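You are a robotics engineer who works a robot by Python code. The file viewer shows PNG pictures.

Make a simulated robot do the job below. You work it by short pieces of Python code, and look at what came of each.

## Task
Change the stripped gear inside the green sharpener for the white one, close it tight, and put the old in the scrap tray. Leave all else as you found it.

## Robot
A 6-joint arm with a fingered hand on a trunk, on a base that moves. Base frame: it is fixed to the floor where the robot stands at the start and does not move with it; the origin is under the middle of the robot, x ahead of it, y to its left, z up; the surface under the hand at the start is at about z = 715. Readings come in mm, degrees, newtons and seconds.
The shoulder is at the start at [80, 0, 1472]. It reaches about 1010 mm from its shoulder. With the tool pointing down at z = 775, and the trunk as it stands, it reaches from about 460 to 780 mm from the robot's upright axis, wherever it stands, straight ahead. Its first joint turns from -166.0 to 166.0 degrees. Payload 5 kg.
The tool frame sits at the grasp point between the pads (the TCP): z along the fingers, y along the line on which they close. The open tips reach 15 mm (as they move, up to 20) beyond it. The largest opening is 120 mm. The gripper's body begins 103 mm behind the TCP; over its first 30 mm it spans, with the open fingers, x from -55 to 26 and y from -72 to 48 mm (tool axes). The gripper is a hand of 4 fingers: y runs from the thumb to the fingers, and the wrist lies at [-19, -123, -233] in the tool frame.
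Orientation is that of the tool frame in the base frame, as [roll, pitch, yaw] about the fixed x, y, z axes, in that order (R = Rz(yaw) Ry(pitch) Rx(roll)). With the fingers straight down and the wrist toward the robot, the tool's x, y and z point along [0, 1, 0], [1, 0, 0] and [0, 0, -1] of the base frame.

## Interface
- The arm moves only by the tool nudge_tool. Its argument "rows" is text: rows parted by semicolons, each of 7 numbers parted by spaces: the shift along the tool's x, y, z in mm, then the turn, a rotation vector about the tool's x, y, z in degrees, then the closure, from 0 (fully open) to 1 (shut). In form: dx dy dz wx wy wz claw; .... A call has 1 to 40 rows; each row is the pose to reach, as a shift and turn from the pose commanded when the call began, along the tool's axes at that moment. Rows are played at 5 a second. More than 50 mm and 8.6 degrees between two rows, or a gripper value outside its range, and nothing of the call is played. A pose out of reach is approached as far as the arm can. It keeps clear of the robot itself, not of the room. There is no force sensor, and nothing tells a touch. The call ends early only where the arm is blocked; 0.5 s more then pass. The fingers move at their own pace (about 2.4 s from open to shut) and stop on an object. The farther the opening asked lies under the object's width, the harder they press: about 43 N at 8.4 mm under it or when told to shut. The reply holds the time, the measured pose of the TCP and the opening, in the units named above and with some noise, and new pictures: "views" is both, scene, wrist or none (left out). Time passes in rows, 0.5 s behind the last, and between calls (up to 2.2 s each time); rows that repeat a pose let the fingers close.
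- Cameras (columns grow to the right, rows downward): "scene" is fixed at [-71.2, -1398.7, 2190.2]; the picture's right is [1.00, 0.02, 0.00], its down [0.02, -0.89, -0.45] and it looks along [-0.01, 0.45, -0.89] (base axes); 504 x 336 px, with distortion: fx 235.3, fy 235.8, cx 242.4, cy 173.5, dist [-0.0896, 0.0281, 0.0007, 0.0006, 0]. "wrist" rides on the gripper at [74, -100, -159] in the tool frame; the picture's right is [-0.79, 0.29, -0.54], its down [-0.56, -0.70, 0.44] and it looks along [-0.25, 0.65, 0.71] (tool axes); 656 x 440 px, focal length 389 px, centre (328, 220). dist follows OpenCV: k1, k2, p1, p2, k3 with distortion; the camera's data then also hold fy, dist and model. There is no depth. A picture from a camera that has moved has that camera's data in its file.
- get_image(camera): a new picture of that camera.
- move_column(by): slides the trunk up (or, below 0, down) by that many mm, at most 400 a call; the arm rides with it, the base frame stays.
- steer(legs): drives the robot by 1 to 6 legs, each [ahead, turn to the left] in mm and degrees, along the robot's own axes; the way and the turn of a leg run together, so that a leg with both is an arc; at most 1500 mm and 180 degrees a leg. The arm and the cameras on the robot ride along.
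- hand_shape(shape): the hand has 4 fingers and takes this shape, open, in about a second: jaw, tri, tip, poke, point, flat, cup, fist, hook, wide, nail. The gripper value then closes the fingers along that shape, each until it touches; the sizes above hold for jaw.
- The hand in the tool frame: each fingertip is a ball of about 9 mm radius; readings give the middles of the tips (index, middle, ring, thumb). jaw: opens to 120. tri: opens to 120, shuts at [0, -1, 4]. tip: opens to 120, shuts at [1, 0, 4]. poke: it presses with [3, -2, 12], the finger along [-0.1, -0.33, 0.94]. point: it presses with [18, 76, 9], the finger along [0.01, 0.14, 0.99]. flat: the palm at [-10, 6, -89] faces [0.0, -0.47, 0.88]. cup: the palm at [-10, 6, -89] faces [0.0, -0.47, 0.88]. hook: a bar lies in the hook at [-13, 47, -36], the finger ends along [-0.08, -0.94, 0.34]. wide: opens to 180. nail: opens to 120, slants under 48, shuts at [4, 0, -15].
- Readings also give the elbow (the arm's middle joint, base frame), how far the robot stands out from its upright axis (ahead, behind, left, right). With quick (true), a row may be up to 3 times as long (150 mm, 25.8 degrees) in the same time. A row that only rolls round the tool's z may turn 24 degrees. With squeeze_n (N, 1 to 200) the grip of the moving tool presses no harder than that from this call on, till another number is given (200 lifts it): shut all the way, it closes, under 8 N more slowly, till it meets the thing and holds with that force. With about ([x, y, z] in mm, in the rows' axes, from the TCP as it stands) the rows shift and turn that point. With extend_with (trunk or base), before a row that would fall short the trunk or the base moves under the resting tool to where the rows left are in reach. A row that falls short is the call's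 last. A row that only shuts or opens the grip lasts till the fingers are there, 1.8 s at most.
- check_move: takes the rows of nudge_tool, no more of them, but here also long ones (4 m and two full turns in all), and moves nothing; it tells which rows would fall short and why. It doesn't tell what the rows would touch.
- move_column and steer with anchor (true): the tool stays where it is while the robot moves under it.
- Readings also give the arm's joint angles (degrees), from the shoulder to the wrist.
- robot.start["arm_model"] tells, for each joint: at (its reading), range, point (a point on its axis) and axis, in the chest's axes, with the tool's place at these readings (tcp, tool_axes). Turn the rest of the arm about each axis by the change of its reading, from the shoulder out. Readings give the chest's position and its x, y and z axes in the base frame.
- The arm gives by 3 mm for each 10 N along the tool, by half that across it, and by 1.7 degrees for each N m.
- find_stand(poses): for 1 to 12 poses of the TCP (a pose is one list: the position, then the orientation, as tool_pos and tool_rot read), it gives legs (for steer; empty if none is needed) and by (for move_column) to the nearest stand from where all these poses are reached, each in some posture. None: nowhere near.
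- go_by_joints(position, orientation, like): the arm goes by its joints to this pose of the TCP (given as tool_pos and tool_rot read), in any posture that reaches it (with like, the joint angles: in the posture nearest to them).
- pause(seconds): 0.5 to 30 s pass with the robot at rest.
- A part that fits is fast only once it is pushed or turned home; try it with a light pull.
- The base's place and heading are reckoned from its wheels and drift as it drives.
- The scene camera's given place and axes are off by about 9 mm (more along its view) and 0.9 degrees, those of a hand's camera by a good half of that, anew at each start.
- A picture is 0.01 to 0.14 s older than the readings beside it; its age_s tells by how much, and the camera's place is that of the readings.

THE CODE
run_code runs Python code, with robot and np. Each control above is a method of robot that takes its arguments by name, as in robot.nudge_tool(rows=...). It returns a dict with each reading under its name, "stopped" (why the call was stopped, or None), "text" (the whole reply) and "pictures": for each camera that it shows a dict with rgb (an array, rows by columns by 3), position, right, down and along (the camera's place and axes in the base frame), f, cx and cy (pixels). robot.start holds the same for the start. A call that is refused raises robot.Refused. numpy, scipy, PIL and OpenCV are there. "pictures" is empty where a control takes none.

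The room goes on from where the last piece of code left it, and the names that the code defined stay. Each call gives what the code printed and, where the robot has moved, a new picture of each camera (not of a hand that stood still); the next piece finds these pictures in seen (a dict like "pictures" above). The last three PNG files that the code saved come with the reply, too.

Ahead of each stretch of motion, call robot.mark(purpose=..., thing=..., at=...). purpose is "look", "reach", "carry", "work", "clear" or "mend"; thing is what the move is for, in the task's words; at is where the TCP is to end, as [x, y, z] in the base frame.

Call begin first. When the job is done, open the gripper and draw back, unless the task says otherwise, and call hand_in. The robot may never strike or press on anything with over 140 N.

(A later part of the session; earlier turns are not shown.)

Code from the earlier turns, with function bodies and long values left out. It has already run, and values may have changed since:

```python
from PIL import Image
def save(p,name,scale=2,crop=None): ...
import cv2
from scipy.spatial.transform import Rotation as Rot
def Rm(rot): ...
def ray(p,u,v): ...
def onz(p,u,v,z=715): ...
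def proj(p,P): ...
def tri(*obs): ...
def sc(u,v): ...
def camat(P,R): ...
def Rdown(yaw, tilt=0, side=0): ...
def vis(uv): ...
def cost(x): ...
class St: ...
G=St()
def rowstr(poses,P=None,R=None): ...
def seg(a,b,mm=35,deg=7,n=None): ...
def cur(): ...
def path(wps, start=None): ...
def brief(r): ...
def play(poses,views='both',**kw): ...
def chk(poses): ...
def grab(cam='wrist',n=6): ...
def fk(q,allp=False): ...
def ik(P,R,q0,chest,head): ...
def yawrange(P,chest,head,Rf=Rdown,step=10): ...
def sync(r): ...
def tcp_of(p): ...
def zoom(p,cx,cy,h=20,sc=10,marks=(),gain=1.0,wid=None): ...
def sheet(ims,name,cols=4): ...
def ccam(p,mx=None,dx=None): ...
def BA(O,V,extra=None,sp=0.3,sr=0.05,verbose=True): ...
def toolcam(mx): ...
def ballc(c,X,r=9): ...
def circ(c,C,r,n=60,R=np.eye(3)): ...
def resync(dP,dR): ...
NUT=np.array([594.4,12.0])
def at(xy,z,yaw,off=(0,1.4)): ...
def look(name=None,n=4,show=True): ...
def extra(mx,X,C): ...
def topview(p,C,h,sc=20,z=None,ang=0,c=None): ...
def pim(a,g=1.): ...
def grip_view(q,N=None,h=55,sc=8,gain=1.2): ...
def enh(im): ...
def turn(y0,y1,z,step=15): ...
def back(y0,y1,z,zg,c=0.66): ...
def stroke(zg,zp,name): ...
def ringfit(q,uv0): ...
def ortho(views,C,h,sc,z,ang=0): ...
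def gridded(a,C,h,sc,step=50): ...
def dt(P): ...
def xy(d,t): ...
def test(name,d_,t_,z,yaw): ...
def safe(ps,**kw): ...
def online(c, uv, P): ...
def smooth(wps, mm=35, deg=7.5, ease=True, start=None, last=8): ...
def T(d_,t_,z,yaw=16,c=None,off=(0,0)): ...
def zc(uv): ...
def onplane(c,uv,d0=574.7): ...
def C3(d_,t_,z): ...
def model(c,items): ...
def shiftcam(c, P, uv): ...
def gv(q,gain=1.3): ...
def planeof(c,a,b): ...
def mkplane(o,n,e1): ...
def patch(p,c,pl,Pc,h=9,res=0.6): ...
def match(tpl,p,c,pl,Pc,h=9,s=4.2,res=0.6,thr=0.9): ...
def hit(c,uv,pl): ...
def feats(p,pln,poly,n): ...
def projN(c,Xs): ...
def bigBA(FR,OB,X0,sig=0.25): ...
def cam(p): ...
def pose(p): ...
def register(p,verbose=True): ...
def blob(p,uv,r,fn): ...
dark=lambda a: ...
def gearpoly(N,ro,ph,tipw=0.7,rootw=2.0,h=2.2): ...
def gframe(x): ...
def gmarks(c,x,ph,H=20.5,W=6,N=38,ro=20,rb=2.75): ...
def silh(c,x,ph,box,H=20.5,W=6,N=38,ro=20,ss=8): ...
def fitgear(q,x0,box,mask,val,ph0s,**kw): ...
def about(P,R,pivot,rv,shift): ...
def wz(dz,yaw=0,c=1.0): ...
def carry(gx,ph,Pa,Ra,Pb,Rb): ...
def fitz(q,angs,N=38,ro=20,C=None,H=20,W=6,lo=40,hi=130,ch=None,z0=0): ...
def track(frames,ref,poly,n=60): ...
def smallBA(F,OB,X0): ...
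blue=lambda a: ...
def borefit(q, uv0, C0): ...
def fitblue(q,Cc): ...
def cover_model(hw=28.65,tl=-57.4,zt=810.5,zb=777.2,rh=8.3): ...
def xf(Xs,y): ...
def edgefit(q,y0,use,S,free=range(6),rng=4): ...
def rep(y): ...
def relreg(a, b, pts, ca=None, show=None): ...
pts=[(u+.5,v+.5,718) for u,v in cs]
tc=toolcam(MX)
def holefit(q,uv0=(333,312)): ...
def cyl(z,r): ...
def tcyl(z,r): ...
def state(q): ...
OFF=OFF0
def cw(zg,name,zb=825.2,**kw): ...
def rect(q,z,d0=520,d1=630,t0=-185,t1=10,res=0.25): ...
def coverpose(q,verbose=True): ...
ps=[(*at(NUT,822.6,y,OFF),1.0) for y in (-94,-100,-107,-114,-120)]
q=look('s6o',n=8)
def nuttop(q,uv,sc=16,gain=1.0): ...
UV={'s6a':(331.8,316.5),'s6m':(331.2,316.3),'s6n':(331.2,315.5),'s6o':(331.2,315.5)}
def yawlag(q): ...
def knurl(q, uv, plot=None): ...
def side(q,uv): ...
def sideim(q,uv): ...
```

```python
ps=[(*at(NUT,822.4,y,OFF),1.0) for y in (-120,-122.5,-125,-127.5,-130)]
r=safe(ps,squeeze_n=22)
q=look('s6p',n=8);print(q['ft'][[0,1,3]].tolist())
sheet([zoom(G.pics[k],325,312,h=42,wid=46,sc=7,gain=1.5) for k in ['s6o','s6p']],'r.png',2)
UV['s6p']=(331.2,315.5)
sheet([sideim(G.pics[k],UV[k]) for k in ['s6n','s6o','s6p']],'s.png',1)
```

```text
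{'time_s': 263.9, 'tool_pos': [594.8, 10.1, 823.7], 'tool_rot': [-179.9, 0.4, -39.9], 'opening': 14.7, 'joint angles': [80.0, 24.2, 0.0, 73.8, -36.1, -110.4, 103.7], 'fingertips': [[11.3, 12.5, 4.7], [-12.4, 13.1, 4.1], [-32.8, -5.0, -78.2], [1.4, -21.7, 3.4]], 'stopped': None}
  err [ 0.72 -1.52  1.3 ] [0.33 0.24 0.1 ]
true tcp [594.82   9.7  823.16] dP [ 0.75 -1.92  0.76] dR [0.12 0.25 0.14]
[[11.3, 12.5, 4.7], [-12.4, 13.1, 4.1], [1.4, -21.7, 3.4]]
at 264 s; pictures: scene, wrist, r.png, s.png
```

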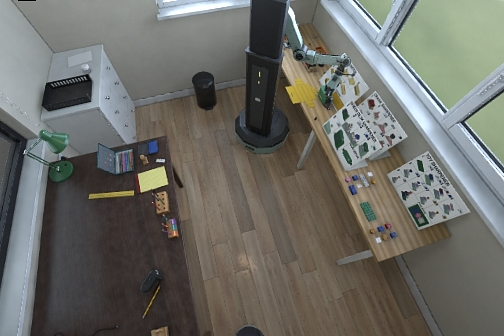

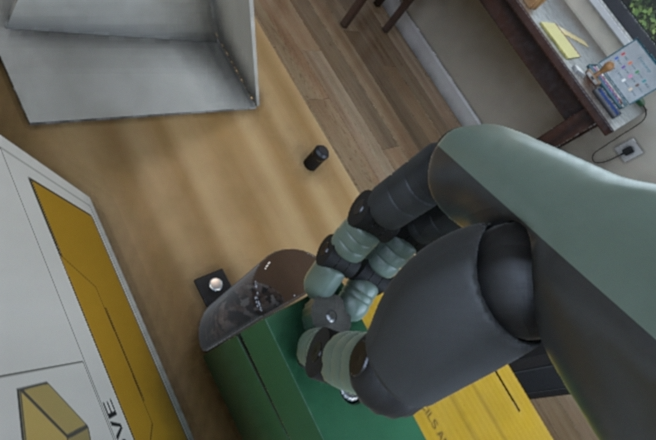

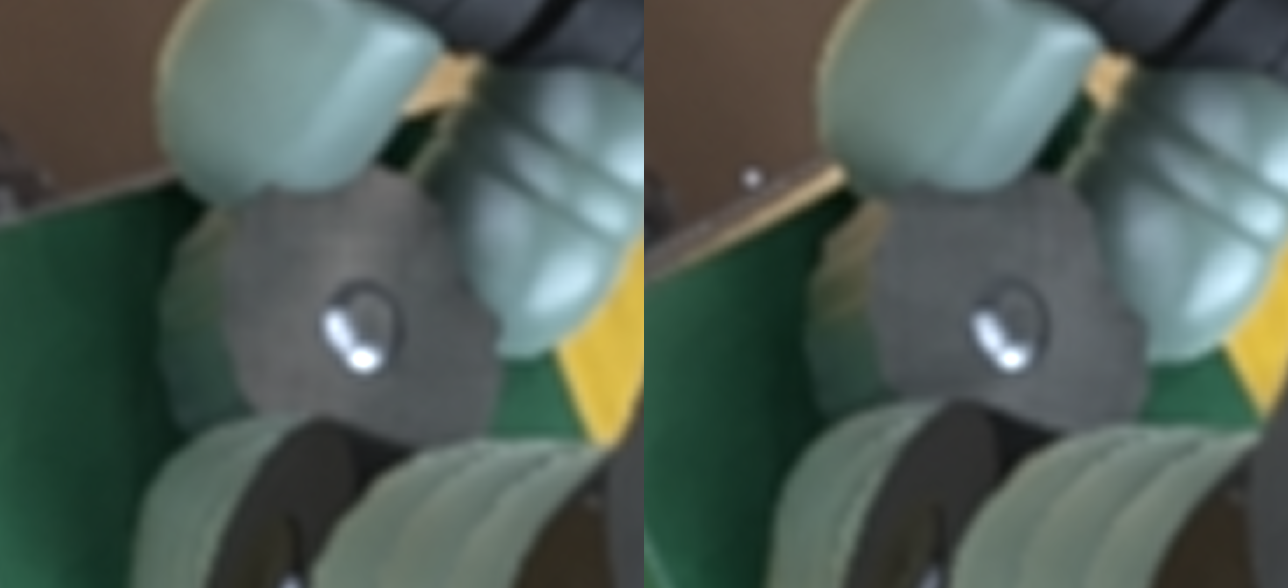

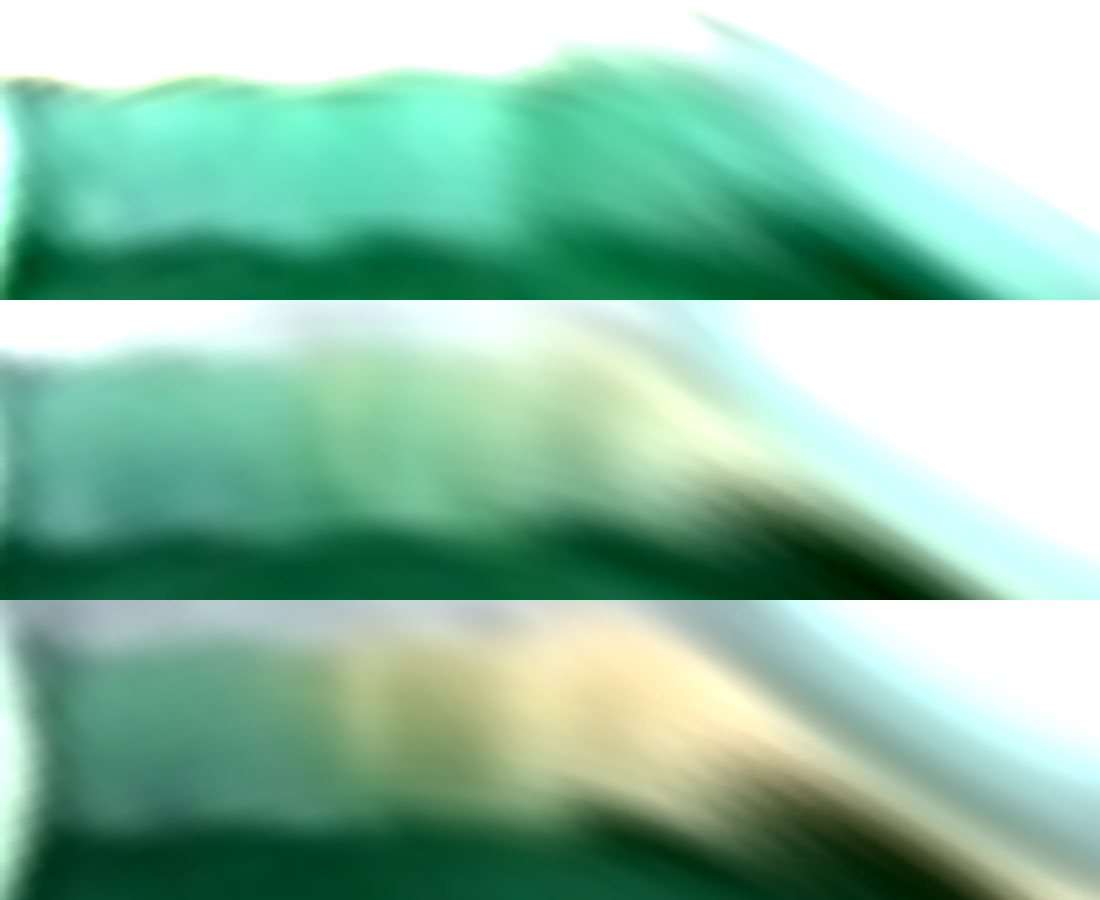

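```python
def ringc(q,uv0):
    # centre of the nut's hole from the dark arc on its far side
    g=cv2.GaussianBlur(q['rgbf'].mean(2).astype(np.float32),(0,0),.3);best=None
    A=np.radians(np.arange(60,215,5))
    def val(c,r):
        W=np.c_[c[0]+r*np.cos(A),c[1]+r*np.sin(A),np.zeros(len(A))];u=projN(tc,W)
        from scipy.ndimage import map_coordinates
        return map_coordinates(g,[u[:,1]-.5,u[:,0]-.5],order=3)
    C0=onz(tc,uv0[0],uv0[1],0.)
    from scipy.optimize import minimize
    f=lambda c:(val(c,2.75)/val(c,4.0)).mean()
    gs=[(f(C0[:2]+[a,b]),a,b) for a in np.arange(-1,1.1,.25) for b in np.arange(-1,1.1,.25)];_,a,b=min(gs)
    r=minimize(f,C0[:2]+[a,b],method='Nelder-Mead');return r.x
from scipy.ndimage import map_coordinates
def kphase(q,C):
    A=np.radians(np.arange(-55,8,1.));rr=np.arange(11.3,15,.05)
    W=np.array([[C[0]+r*np.cos(a),C[1]+r*np.sin(a),8.6] for r in rr for a in A]);u=projN(tc,W)
    g=q['rgbf'][:,:,0]*.6+q['rgbf'][:,:,2]*.4
    im=map_coordinates(np.log(g+3),[u[:,1]-.5,u[:,0]-.5],order=3).reshape(len(rr),-1)
    gr=-np.gradient(im,axis=0);w=np.clip(gr-gr.max(0)*.5,0,None);R_=(w*rr[:,None]).sum(0)/w.sum(0)
    M=np.c_[np.ones(len(A)),np.cos(A),np.sin(A),np.cos(18*A),np.sin(18*A)];k=np.linalg.lstsq(M,R_,rcond=None)[0]
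    return np.degrees(np.arctan2(k[4],k[3]))/18,np.hypot(k[3],k[4]),R_.mean(),np.std(M@k-R_)
for k,uv in [('s5a',(332.5,315.5)),('s5b',(332,315.5))]+list(UV.items())+[('g3',(332.6,314.7)),('g4',(333,310))]:
    q=G.pics[k];C=ringc(q,uv);ph=kphase(q,C);yaw=Rot.from_matrix(q['cmd'][1]).as_euler('xyz',degrees=True)[2]-90
    print(k,'centre',C.round(2),'yaw',round(yaw),'phase in hand %.1f amp %.2f R %.2f res %.2f'%ph,' phase in the world %.1f'%((yaw-ph[0])%20))
```

```text
s5a centre [-1.   -1.15] yaw 90 phase in hand 2.2 amp 0.17 R 12.86 res 0.05  phase in the world 7.8
s5b centre [-0.89 -1.46] yaw -120 phase in hand -0.9 amp 0.17 R 13.07 res 0.04  phase in the world 0.9
s6a centre [-0.83 -1.83] yaw 90 phase in hand -9.5 amp 0.20 R 12.91 res 0.07  phase in the world 19.5
s6m centre [-0.89 -1.48] yaw -60 phase in hand 6.9 amp 0.20 R 13.04 res 0.06  phase in the world 13.1
s6n centre [-0.32 -1.59] yaw -90 phase in hand 8.3 amp 0.19 R 12.97 res 0.08  phase in the world 1.7
s6o centre [-0.91 -1.54] yaw -120 phase in hand 8.2 amp 0.18 R 13.36 res 0.06  phase in the world 11.8
s6p centre [-0.95 -1.25] yaw -130 phase in hand -8.1 amp 0.12 R 13.28 res 0.11  phase in the world 18.1
g3 centre [-0.9  -0.88] yaw -90 phase in hand 2.7 amp 0.12 R 12.93 res 0.12  phase in the world 7.3
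g4 centre [-0.41  2.12] yaw -90 phase in hand 4.3 amp 0.15 R 13.17 res 0.06  phase in the world 5.7
at 264 s; pictures: none, as the robot has not moved
```

```python
r=play(back(-130,90,825.2,822.8),views=None,squeeze_n=16)
q=look('s7a',n=8);print(q['ft'][[0,1,3]].tolist());h=ringfit(q,(332,315));print(h[:4].round(2));UV['s7a']=tuple(h[:2])
ps=[(*at(NUT,822.6,y,OFF),1.0) for y in (86,80,73,66,60)]
r=play(ps,views=None)
q=look('s7b',n=8);print(q['ft'][[0,1,3]].tolist());h=ringfit(q,UV['s7a']);print(h[:4].round(2));UV['s7b']=tuple(h[:2])
for k in ['s7a','s7b']:
    q=G.pics[k];C=ringc(q,UV[k]);ph=kphase(q,C);yaw=Rot.from_matrix(q['cmd'][1]).as_euler('xyz',degrees=True)[2]-90
    print(k,'centre',C.round(2),'yaw',round(yaw),'phase in hand %.1f amp %.2f R %.2f res %.2f'%ph,' phase in the world %.1f'%((yaw-ph[0])%20))
sheet([zoom(G.pics[k],325,312,h=42,wid=46,sc=9,gain=1.2) for k in ['s7a','s7b']],'t.png',2)
```

```text
{'time_s': 269.7, 'tool_pos': [595.4, 13.3, 823.7], 'tool_rot': [179.9, -0.2, -179.9], 'opening': 23.7, 'joint angles': [102.0, 36.5, 0.0, 52.9, 30.3, -111.9, -123.1], 'fingertips': [[11.0, 23.2, 4.4], [-12.4, 13.7, 5.4], [-33.7, -8.0, -65.2], [0.4, -23.9, 2.2]], 'stopped': None}
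  err [1.  0.8 0.9] [0.1 0.2 0.1]
true tcp [594.56  13.38 823.59] dP [0.16 0.88 0.79] dR [0.35 0.32 0.25]
[[11.0, 23.2, 4.4], [-12.4, 13.7, 5.4], [0.4, -23.9, 2.2]]
[331.14 317.09  -0.21  -0.82]
{'time_s': 271.2, 'tool_pos': [596.5, 11.0, 822.9], 'tool_rot': [-180.0, -0.3, 149.9], 'opening': 20.3, 'joint angles': [105.7, 26.9, 0.0, 69.3, 37.0, -102.7, -96.1], 'fingertips': [[9.3, 16.2, 3.4], [-10.7, 11.9, 3.8], [-32.4, -5.8, -76.6], [0.0, -20.4, 3.8]], 'stopped': None}
  err [ 1.85 -1.43  0.3 ] [ 0.15  0.26 -0.1 ]
true tcp [595.57  11.12 823.85] dP [ 0.92 -1.31  1.25] dR [ 0.32  0.27 -0.03]
[[9.3, 16.2, 3.4], [-10.7, 11.9, 3.8], [0.0, -20.4, 3.8]]
[331.54 313.46   0.04  -0.21]
s7a centre [-0.16 -2.29] yaw 90 phase in hand -5.8 amp 0.36 R 12.87 res 0.39  phase in the world 15.8
s7b centre [ 0.16 -0.41] yaw 60 phase in hand 9.2 amp 0.24 R 12.92 res 0.14  phase in the world 10.8
at 271 s; pictures: scene, wrist, t.png
```

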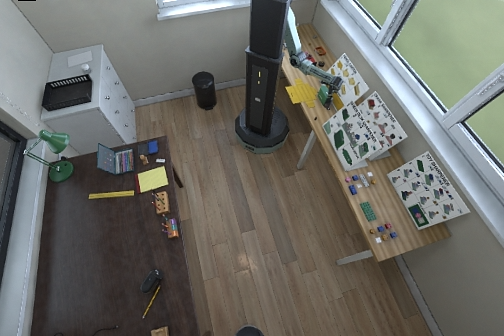

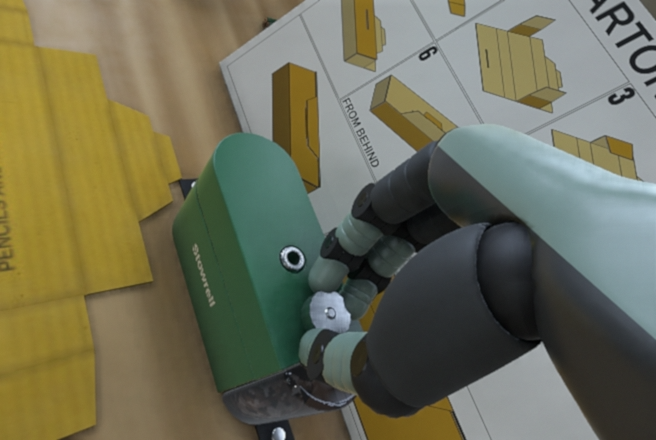

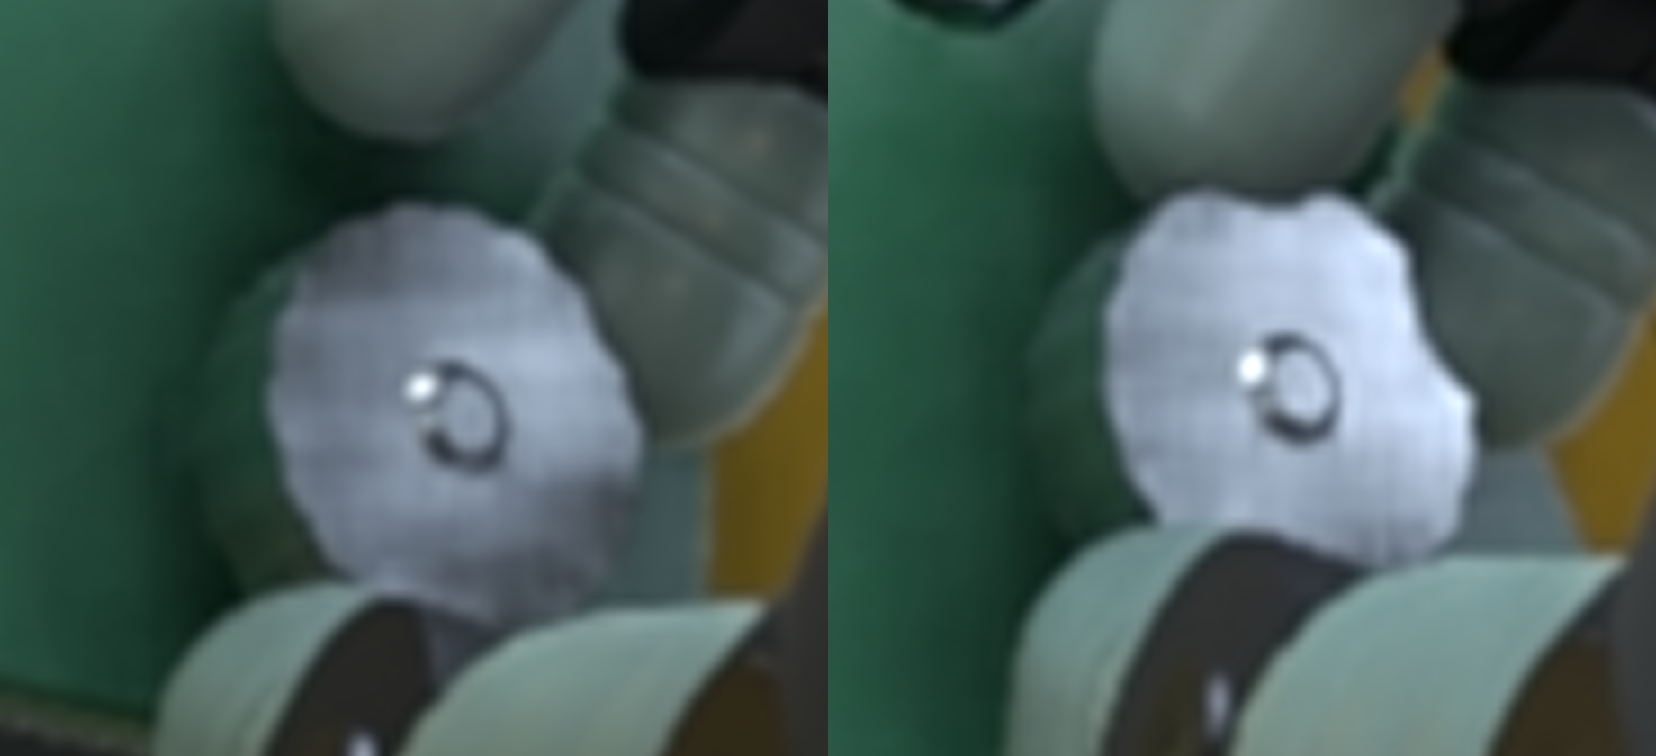

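```python
def tphase(q,C,lo=-50,hi=15,z=0.):
    A=np.radians(np.arange(lo,hi,1.));rr=np.arange(11.,15,.05)
    W=np.array([[C[0]+r*np.cos(a),C[1]+r*np.sin(a),z] for r in rr for a in A]);u=projN(tc,W)
    g=q['rgbf'][:,:,0]*.6+q['rgbf'][:,:,2]*.4
    im=map_coordinates(g,[u[:,1]-.5,u[:,0]-.5],order=3).reshape(len(rr),-1)
    gr=-np.gradient(im,axis=0);w=np.clip(gr-gr.max(0)*.4,0,None);R_=(w*rr[:,None]).sum(0)/w.sum(0)
    M=np.c_[np.ones(len(A)),np.cos(A),np.sin(A),np.cos(18*A),np.sin(18*A)];k=np.linalg.lstsq(M,R_,rcond=None)[0]
    return np.degrees(np.arctan2(k[4],k[3]))/18,np.hypot(k[3],k[4]),R_.mean(),np.std(M@k-R_)
for k,uv in [('s5a',(332.5,315.5)),('s5b',(332,315.5))]+list(UV.items())+[('g3',(332.6,314.7)),('g4',(333,310))]:
    q=G.pics[k];C=ringc(q,uv);ph=tphase(q,C);yaw=Rot.from_matrix(q['cmd'][1]).as_euler('xyz',degrees=True)[2]-90
    print(k,'centre',C.round(2),'yaw',round(yaw),'phase in hand %.1f amp %.2f R %.2f res %.2f'%ph,' phase in the world %.1f'%((yaw-ph[0])%20))
sheet([nuttop(G.pics[k],UV[k]) for k in ['s7a','s7b']],'u.png',2)
q=G.pics['s7a'];q['dx']=relreg(G.pics['g16'],q,pts)[0];coverpose(q)
```

```text
s5a centre [-1.   -1.15] yaw 90 phase in hand 3.1 amp 0.21 R 12.66 res 0.10  phase in the world 6.9
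s5b centre [-0.89 -1.46] yaw -120 phase in hand 2.2 amp 0.54 R 12.94 res 0.48  phase in the world 17.8
s6a centre [-0.83 -1.83] yaw 90 phase in hand -9.5 amp 0.13 R 12.80 res 0.07  phase in the world 19.5
s6m centre [-0.89 -1.48] yaw -60 phase in hand 2.1 amp 0.41 R 12.93 res 0.49  phase in the world 17.9
s6n centre [-0.32 -1.59] yaw -90 phase in hand -9.7 amp 0.16 R 12.62 res 0.11  phase in the world 19.7
s6o centre [-0.91 -1.54] yaw -120 phase in hand 3.4 amp 0.26 R 13.16 res 0.56  phase in the world 16.6
s6p centre [-0.95 -1.25] yaw -130 phase in hand -1.9 amp 0.13 R 13.58 res 0.56  phase in the world 11.9
s7a centre [-0.16 -2.29] yaw 90 phase in hand -8.2 amp 0.17 R 13.01 res 0.13  phase in the world 18.2
s7b centre [ 0.16 -0.41] yaw 60 phase in hand 8.2 amp 0.12 R 12.92 res 0.05  phase in the world 11.8
g3 centre [-0.9  -0.88] yaw -90 phase in hand 3.8 amp 0.18 R 12.79 res 0.07  phase in the world 6.2
g4 centre [-0.41  2.12] yaw -90 phase in hand 5.3 amp 0.43 R 13.12 res 0.18  phase in the world 4.7
38 dx [-0.66 -0.19  0.6   0.04 -0.03 -0.05] rms 0.18
front edge at stud 544.57  angle 0.40  round end centre 574.29 -57.26
at 271 s; pictures: u.png
```

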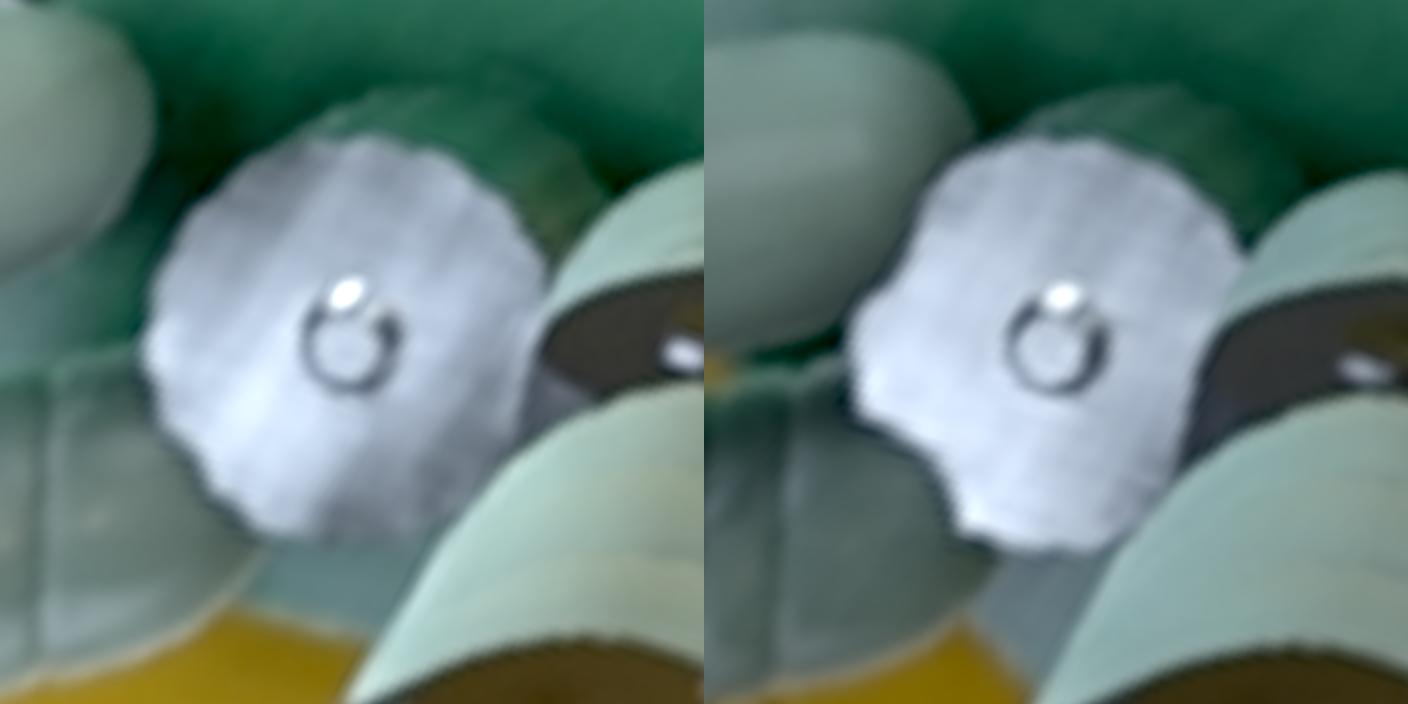

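```python
def step(y0,y1,name,z=822.6,**kw):
    n=int(np.ceil(abs(y1-y0)/7.5));ps=[(*at(NUT,z,y,OFF),1.0) for y in np.linspace(y0,y1,n+1)[1:]]
    r=play(ps,views=None,**kw)
    q=look(name,n=8);print(q['ft'][[0,1,3]].tolist());UV[name]=(331.5,313.8)
    C=ringc(q,UV[name])
    for f in (tphase,kphase):
        ph=f(q,C);print(name,'centre',C.round(2),'phase in hand %.1f amp %.2f R %.2f res %.2f'%ph,' phase in the world %.1f'%((y1-ph[0])%20))
step(60,30,'s7c')
sheet([zoom(G.pics[k],325,312,h=42,wid=46,sc=9,gain=1.2) for k in ['s7b','s7c']],'v.png',2)
```

```text
{'time_s': 272.4, 'tool_pos': [596.2, 10.5, 822.9], 'tool_rot': [-180.0, -0.4, 119.8], 'opening': 20.3, 'joint angles': [106.7, 17.1, 0.0, 84.6, 35.3, -89.8, -69.6], 'fingertips': [[9.3, 16.2, 3.4], [-10.7, 11.9, 3.8], [-33.3, -4.7, -77.5], [0.0, -20.4, 3.8]], 'stopped': None}
  err [ 1.37 -1.75  0.3 ] [ 0.35  0.2  -0.2 ]
true tcp [594.55  10.28 823.39] dP [-0.28 -1.97  0.79] dR [ 0.47  0.18 -0.16]
[[9.3, 16.2, 3.4], [-10.7, 11.9, 3.8], [0.0, -20.4, 3.8]]
s7c centre [ 0.02 -0.35] phase in hand 8.6 amp 0.20 R 12.95 res 0.04  phase in the world 1.4
s7c centre [ 0.02 -0.35] phase in hand 6.8 amp 0.22 R 12.99 res 0.15  phase in the world 3.2
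at 272 s; pictures: scene, wrist, v.png
```

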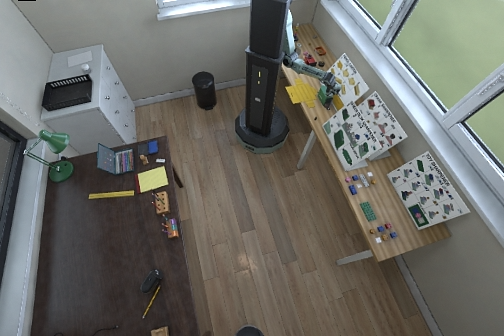

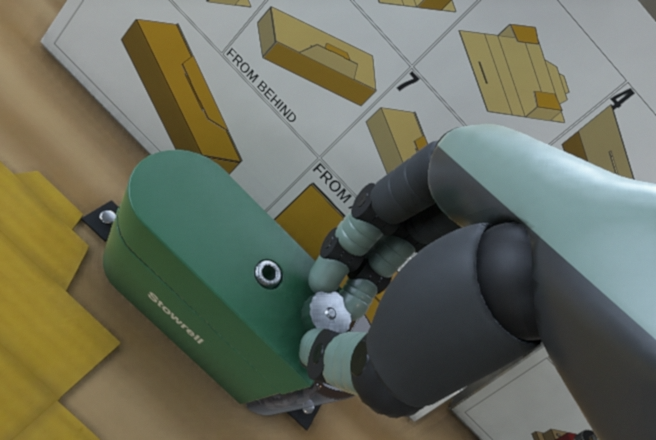

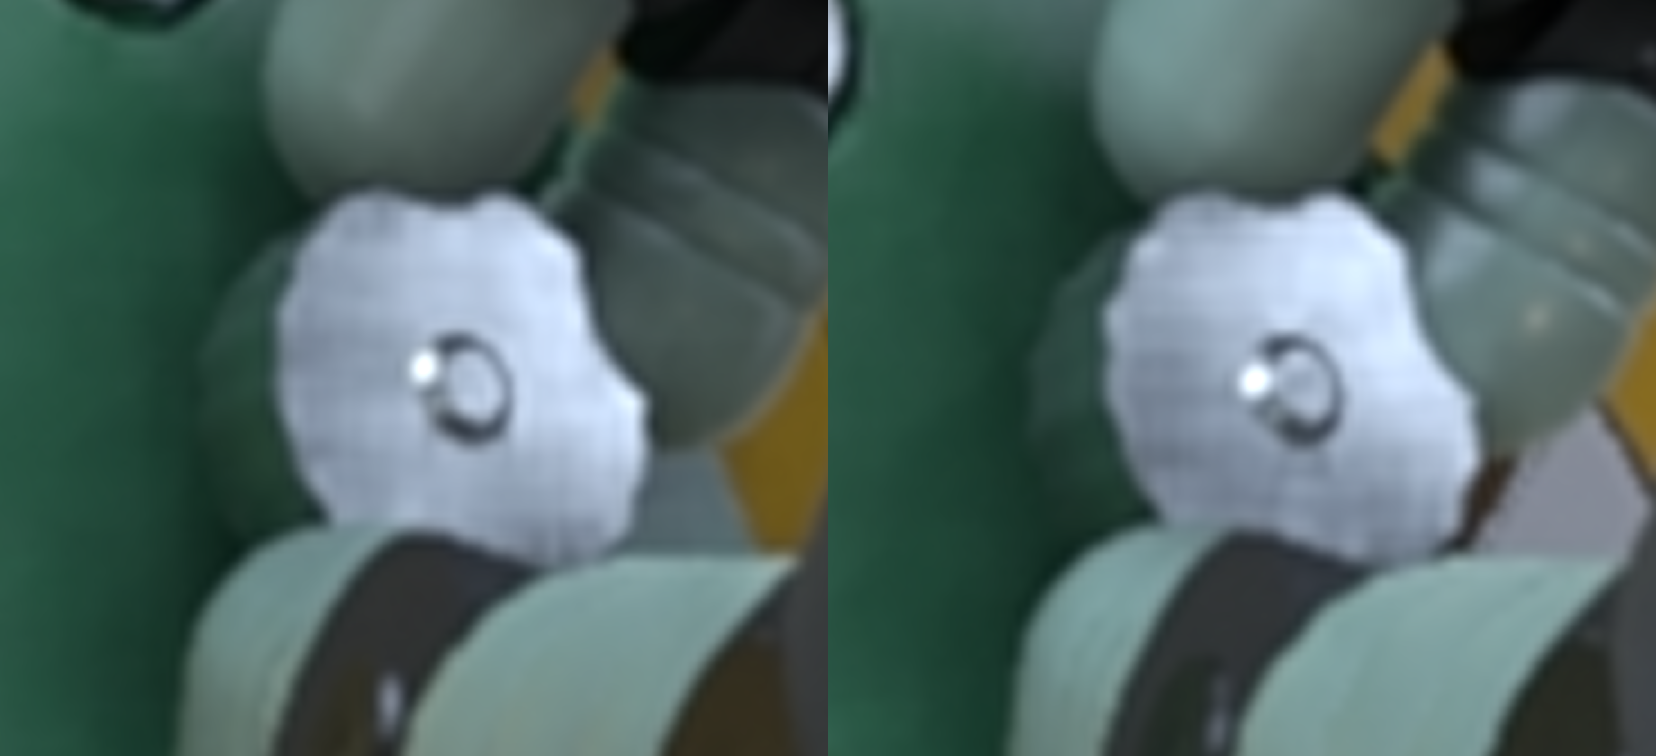

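```python
step(30,-20,'s7d')
sheet([zoom(G.pics[k],325,312,h=42,wid=46,sc=7,gain=1.3) for k in ['s7c','s7d','g6','g7']],'w.png',2)
```

```text
{'time_s': 274.1, 'tool_pos': [594.9, 9.6, 824.0], 'tool_rot': [-179.7, -0.5, 70.0], 'opening': 20.3, 'joint angles': [99.0, 5.2, 0.0, 100.6, 10.3, -70.5, -16.1], 'fingertips': [[9.3, 16.2, 3.4], [-10.7, 11.9, 3.8], [-33.3, -4.7, -77.5], [0.0, -20.4, 3.8]], 'stopped': None}
  err [ 0.03 -2.23  1.4 ] [0.57 0.11 0.  ]
true tcp [594.22  11.21 824.1 ] dP [-0.65 -0.62  1.5 ] dR [ 0.47 -0.03  0.04]
[[9.3, 16.2, 3.4], [-10.7, 11.9, 3.8], [0.0, -20.4, 3.8]]
s7d centre [-0.   -0.07] phase in hand 1.8 amp 0.20 R 13.58 res 0.42  phase in the world 18.2
s7d centre [-0.   -0.07] phase in hand 6.7 amp 0.15 R 13.46 res 0.05  phase in the world 13.3
at 274 s; pictures: scene, wrist, w.png
```

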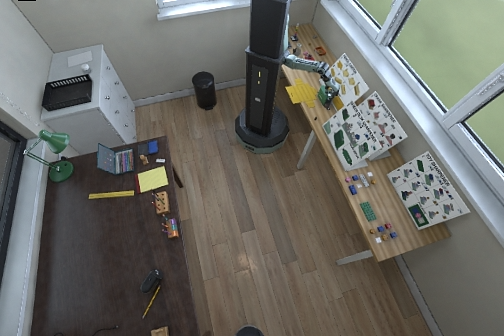

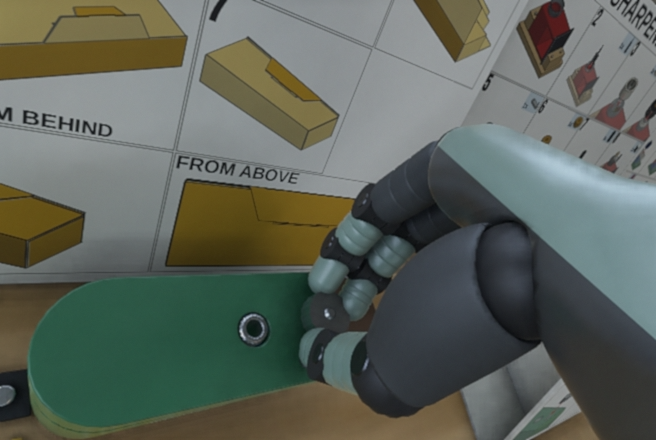

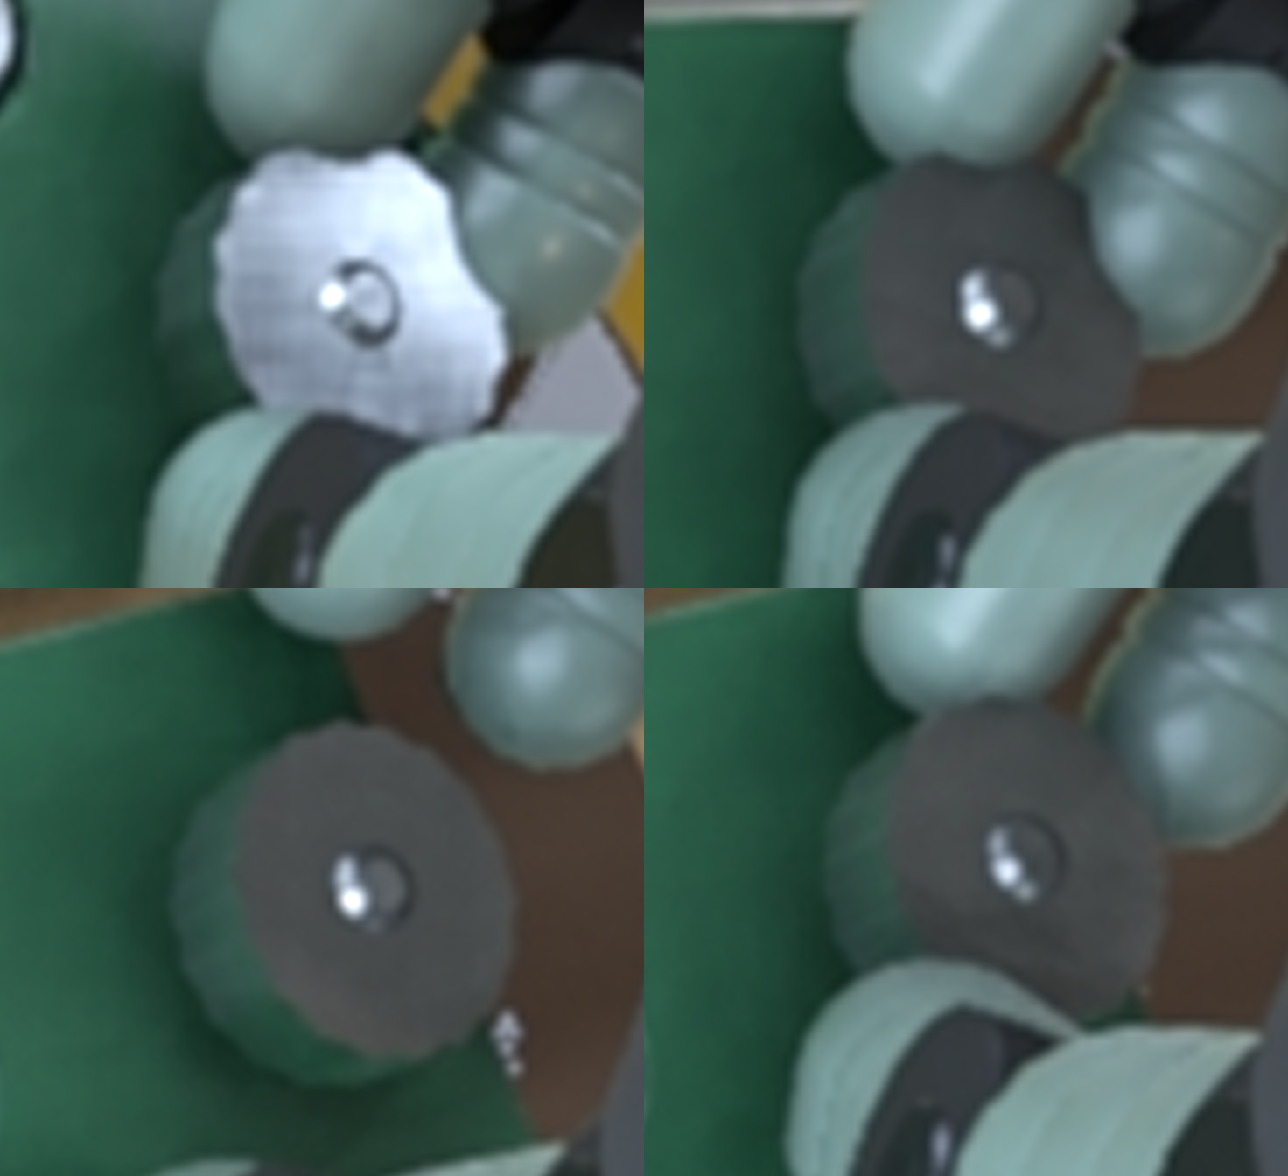

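```python
step(-20,-90,'s7e')
sheet([zoom(G.pics[k],330,313,h=30,wid=32,sc=10,gain=1.1) for k in ['s6n','s7e','g3','g4']],'x.png',2)
for k in ['g3','g4','s6n','s7e']: print(k,ringfit(G.pics[k],(332,314) if k!='g4' else (333.5,310.5))[:8].round(2))
```

```text
{'time_s': 276.5, 'tool_pos': [594.7, 11.7, 823.5], 'tool_rot': [179.9, 0.3, 0.2], 'opening': 18.7, 'joint angles': [81.0, 11.5, 0.0, 92.4, -35.1, -90.7, 67.2], 'fingertips': [[11.2, 15.4, 3.2], [-12.2, 13.7, 5.3], [-33.3, -4.7, -77.5], [0.0, -20.4, 3.8]], 'stopped': None}
  err [0.3 0.2 0.9] [-0.1  0.3  0.2]
true tcp [593.63  10.98 823.27] dP [-0.77 -0.52  0.67] dR [-0.2   0.09  0.27]
[[11.2, 15.4, 3.2], [-12.2, 13.7, 5.3], [0.0, -20.4, 3.8]]
s7e centre [ 0.79 -0.14] phase in hand 4.3 amp 0.39 R 13.12 res 0.33  phase in the world 5.7
s7e centre [ 0.79 -0.14] phase in hand 5.5 amp 0.21 R 13.10 res 0.07  phase in the world 4.5
g3 [332.63 314.72   0.08   0.11   0.68 -31.71   1.37   9.61]
g4 [332.9  309.52   0.86  -0.02   0.71 -24.69   6.6    4.43]
s6n [331.21 315.36   0.43   0.02   0.66 -25.48   6.67   4.43]
s7e [328.86 310.96   2.42   0.9    0.64 -31.13   8.32   4.1 ]
at 276 s; pictures: scene, wrist, x.png
```

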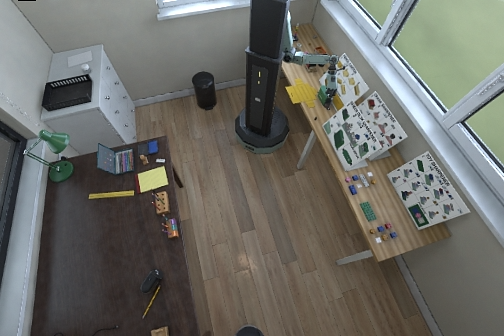

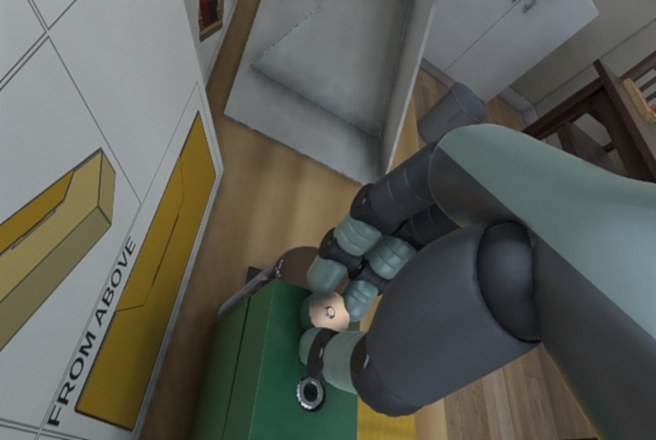

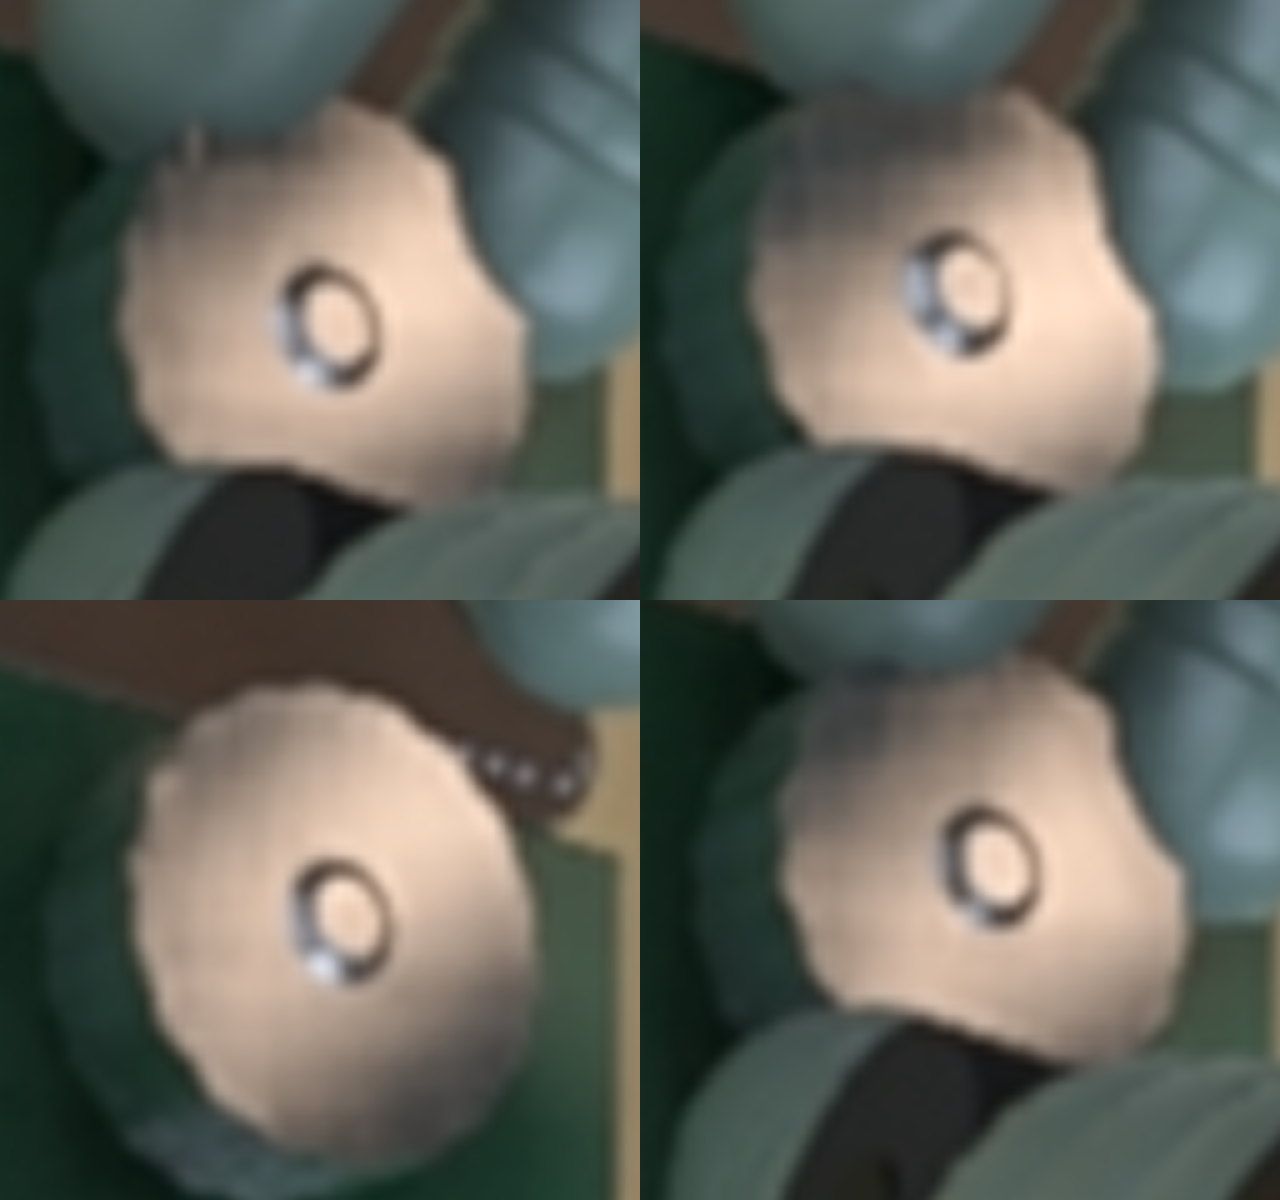

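```python
step(-90,-120,'s7f')
sheet([zoom(G.pics[k],325,312,h=42,wid=46,sc=7,gain=1.4) for k in ['s7e','s7f','s6o','s5b']],'y.png',2)
```

```text
{'time_s': 277.6, 'tool_pos': [594.2, 10.8, 823.2], 'tool_rot': [179.9, 0.6, -29.8], 'opening': 18.2, 'joint angles': [79.5, 20.9, 0.0, 78.9, -37.6, -106.5, 94.5], 'fingertips': [[11.2, 15.4, 3.2], [-12.2, 13.7, 5.3], [-33.3, -4.7, -77.5], [-0.6, -20.5, 2.6]], 'stopped': None}
  err [ 0.05 -0.77  0.6 ] [0.21 0.57 0.2 ]
true tcp [593.75  11.43 823.03] dP [-0.4  -0.13  0.43] dR [0.07 0.59 0.08]
[[11.2, 15.4, 3.2], [-12.2, 13.7, 5.3], [-0.6, -20.5, 2.6]]
s7f centre [0.45 0.02] phase in hand 2.6 amp 0.63 R 13.31 res 0.47  phase in the world 17.4
s7f centre [0.45 0.02] phase in hand -0.0 amp 0.18 R 13.51 res 0.07  phase in the world 0.0
at 278 s; pictures: scene, wrist, y.png
```

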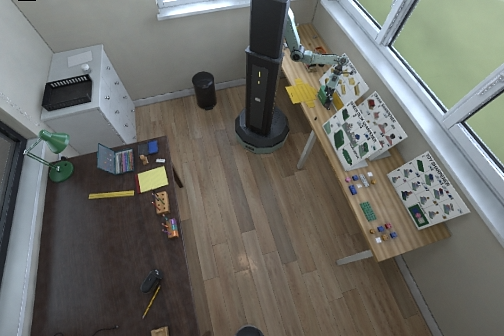

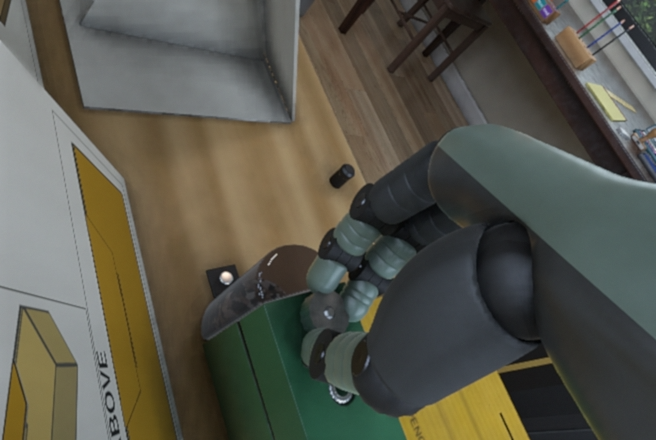

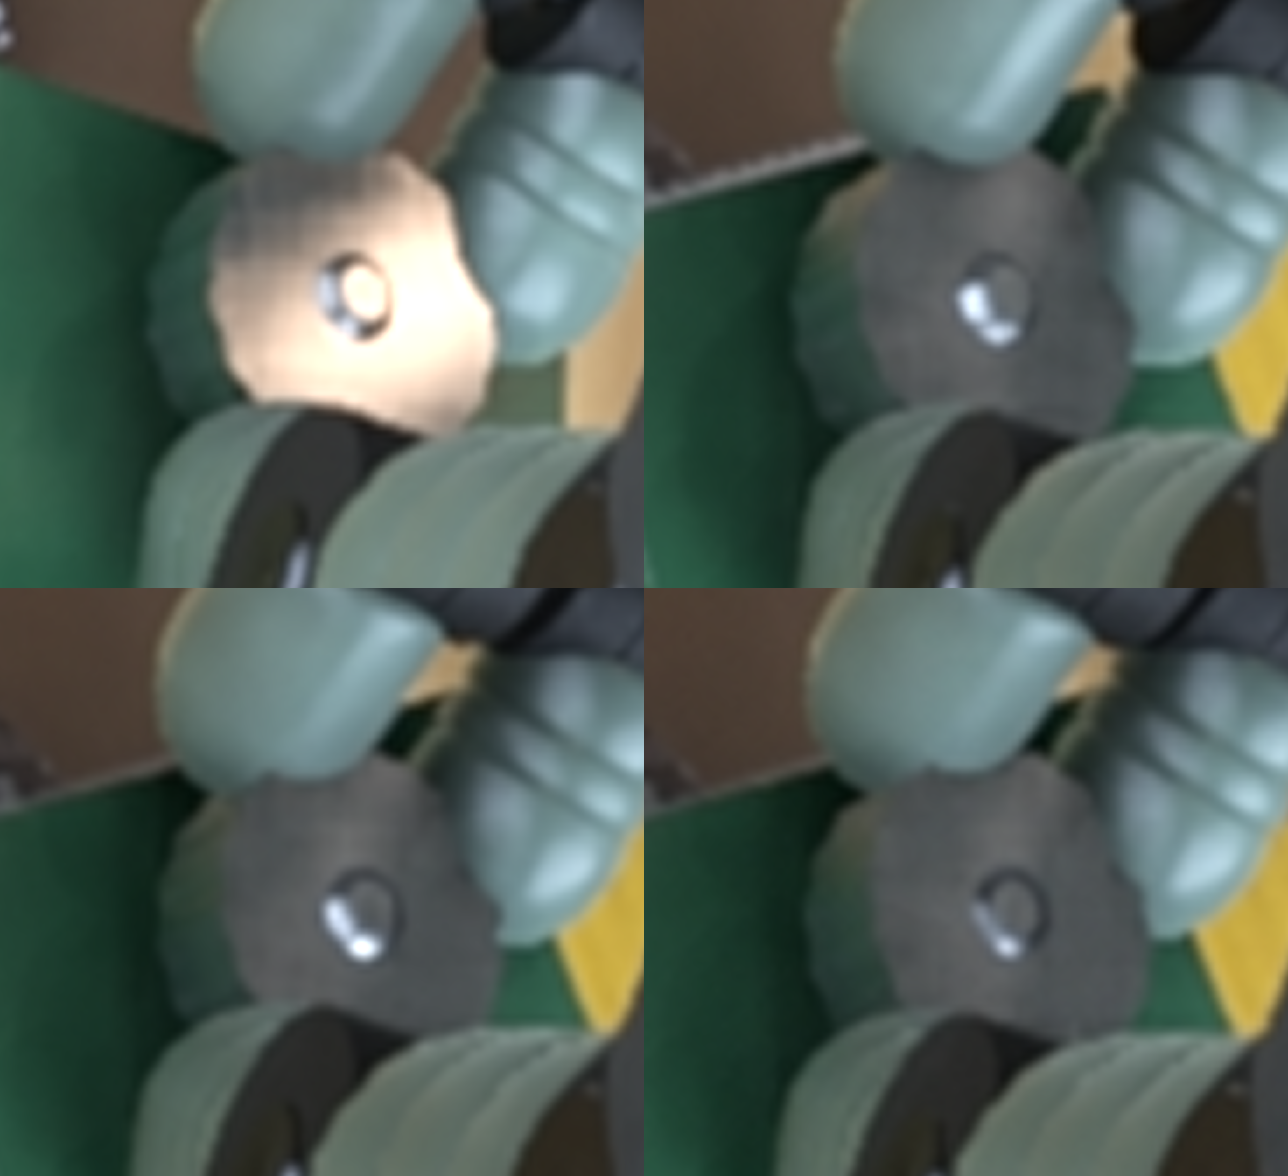

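```python
ps=[(*at(NUT,822.2,y,OFF),1.0) for y in (-120,-122.5,-125,-127.5,-130)]
r=safe(ps,squeeze_n=24)
q=look('s7g',n=8);print(q['ft'][[0,1,3]].tolist());UV['s7g']=(330.5,312.5)
for k,y1 in [('s7e',-90),('s7f',-120),('s7g',-130)]:
    q=G.pics[k];C=ringc(q,(330.5,312.5));ph=kphase(q,C);print(k,'centre',C.round(2),'phase in hand %.1f amp %.2f R %.2f res %.2f'%ph,' phase in the world %.1f'%((y1-ph[0])%20))
sheet([zoom(G.pics[k],325,312,h=42,wid=46,sc=9,gain=1.6) for k in ['s7f','s7g']],'z.png',2)
```

```text
{'time_s': 278.8, 'tool_pos': [593.5, 12.4, 824.5], 'tool_rot': [-179.9, 0.6, -39.7], 'opening': 18.0, 'joint angles': [80.0, 24.0, 0.0, 74.1, -36.0, -110.5, 103.4], 'fingertips': [[11.2, 15.4, 3.2], [-11.4, 11.9, 3.9], [-33.3, -4.7, -77.5], [-0.2, -19.3, 1.6]], 'stopped': None}
  err [-0.58  0.78  2.3 ] [0.46 0.4  0.3 ]
true tcp [594.63  12.   823.03] dP [0.56 0.38 0.83] dR [0.3  0.32 0.37]
[[11.2, 15.4, 3.2], [-11.4, 11.9, 3.9], [-0.2, -19.3, 1.6]]
s7e centre [ 0.78 -0.14] phase in hand 5.5 amp 0.21 R 13.10 res 0.07  phase in the world 4.5
s7f centre [0.45 0.02] phase in hand -0.1 amp 0.18 R 13.51 res 0.07  phase in the world 0.1
s7g centre [1.13 0.59] phase in hand -4.1 amp 0.20 R 13.71 res 0.04  phase in the world 14.1
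at 279 s; pictures: scene, wrist, z.png
```

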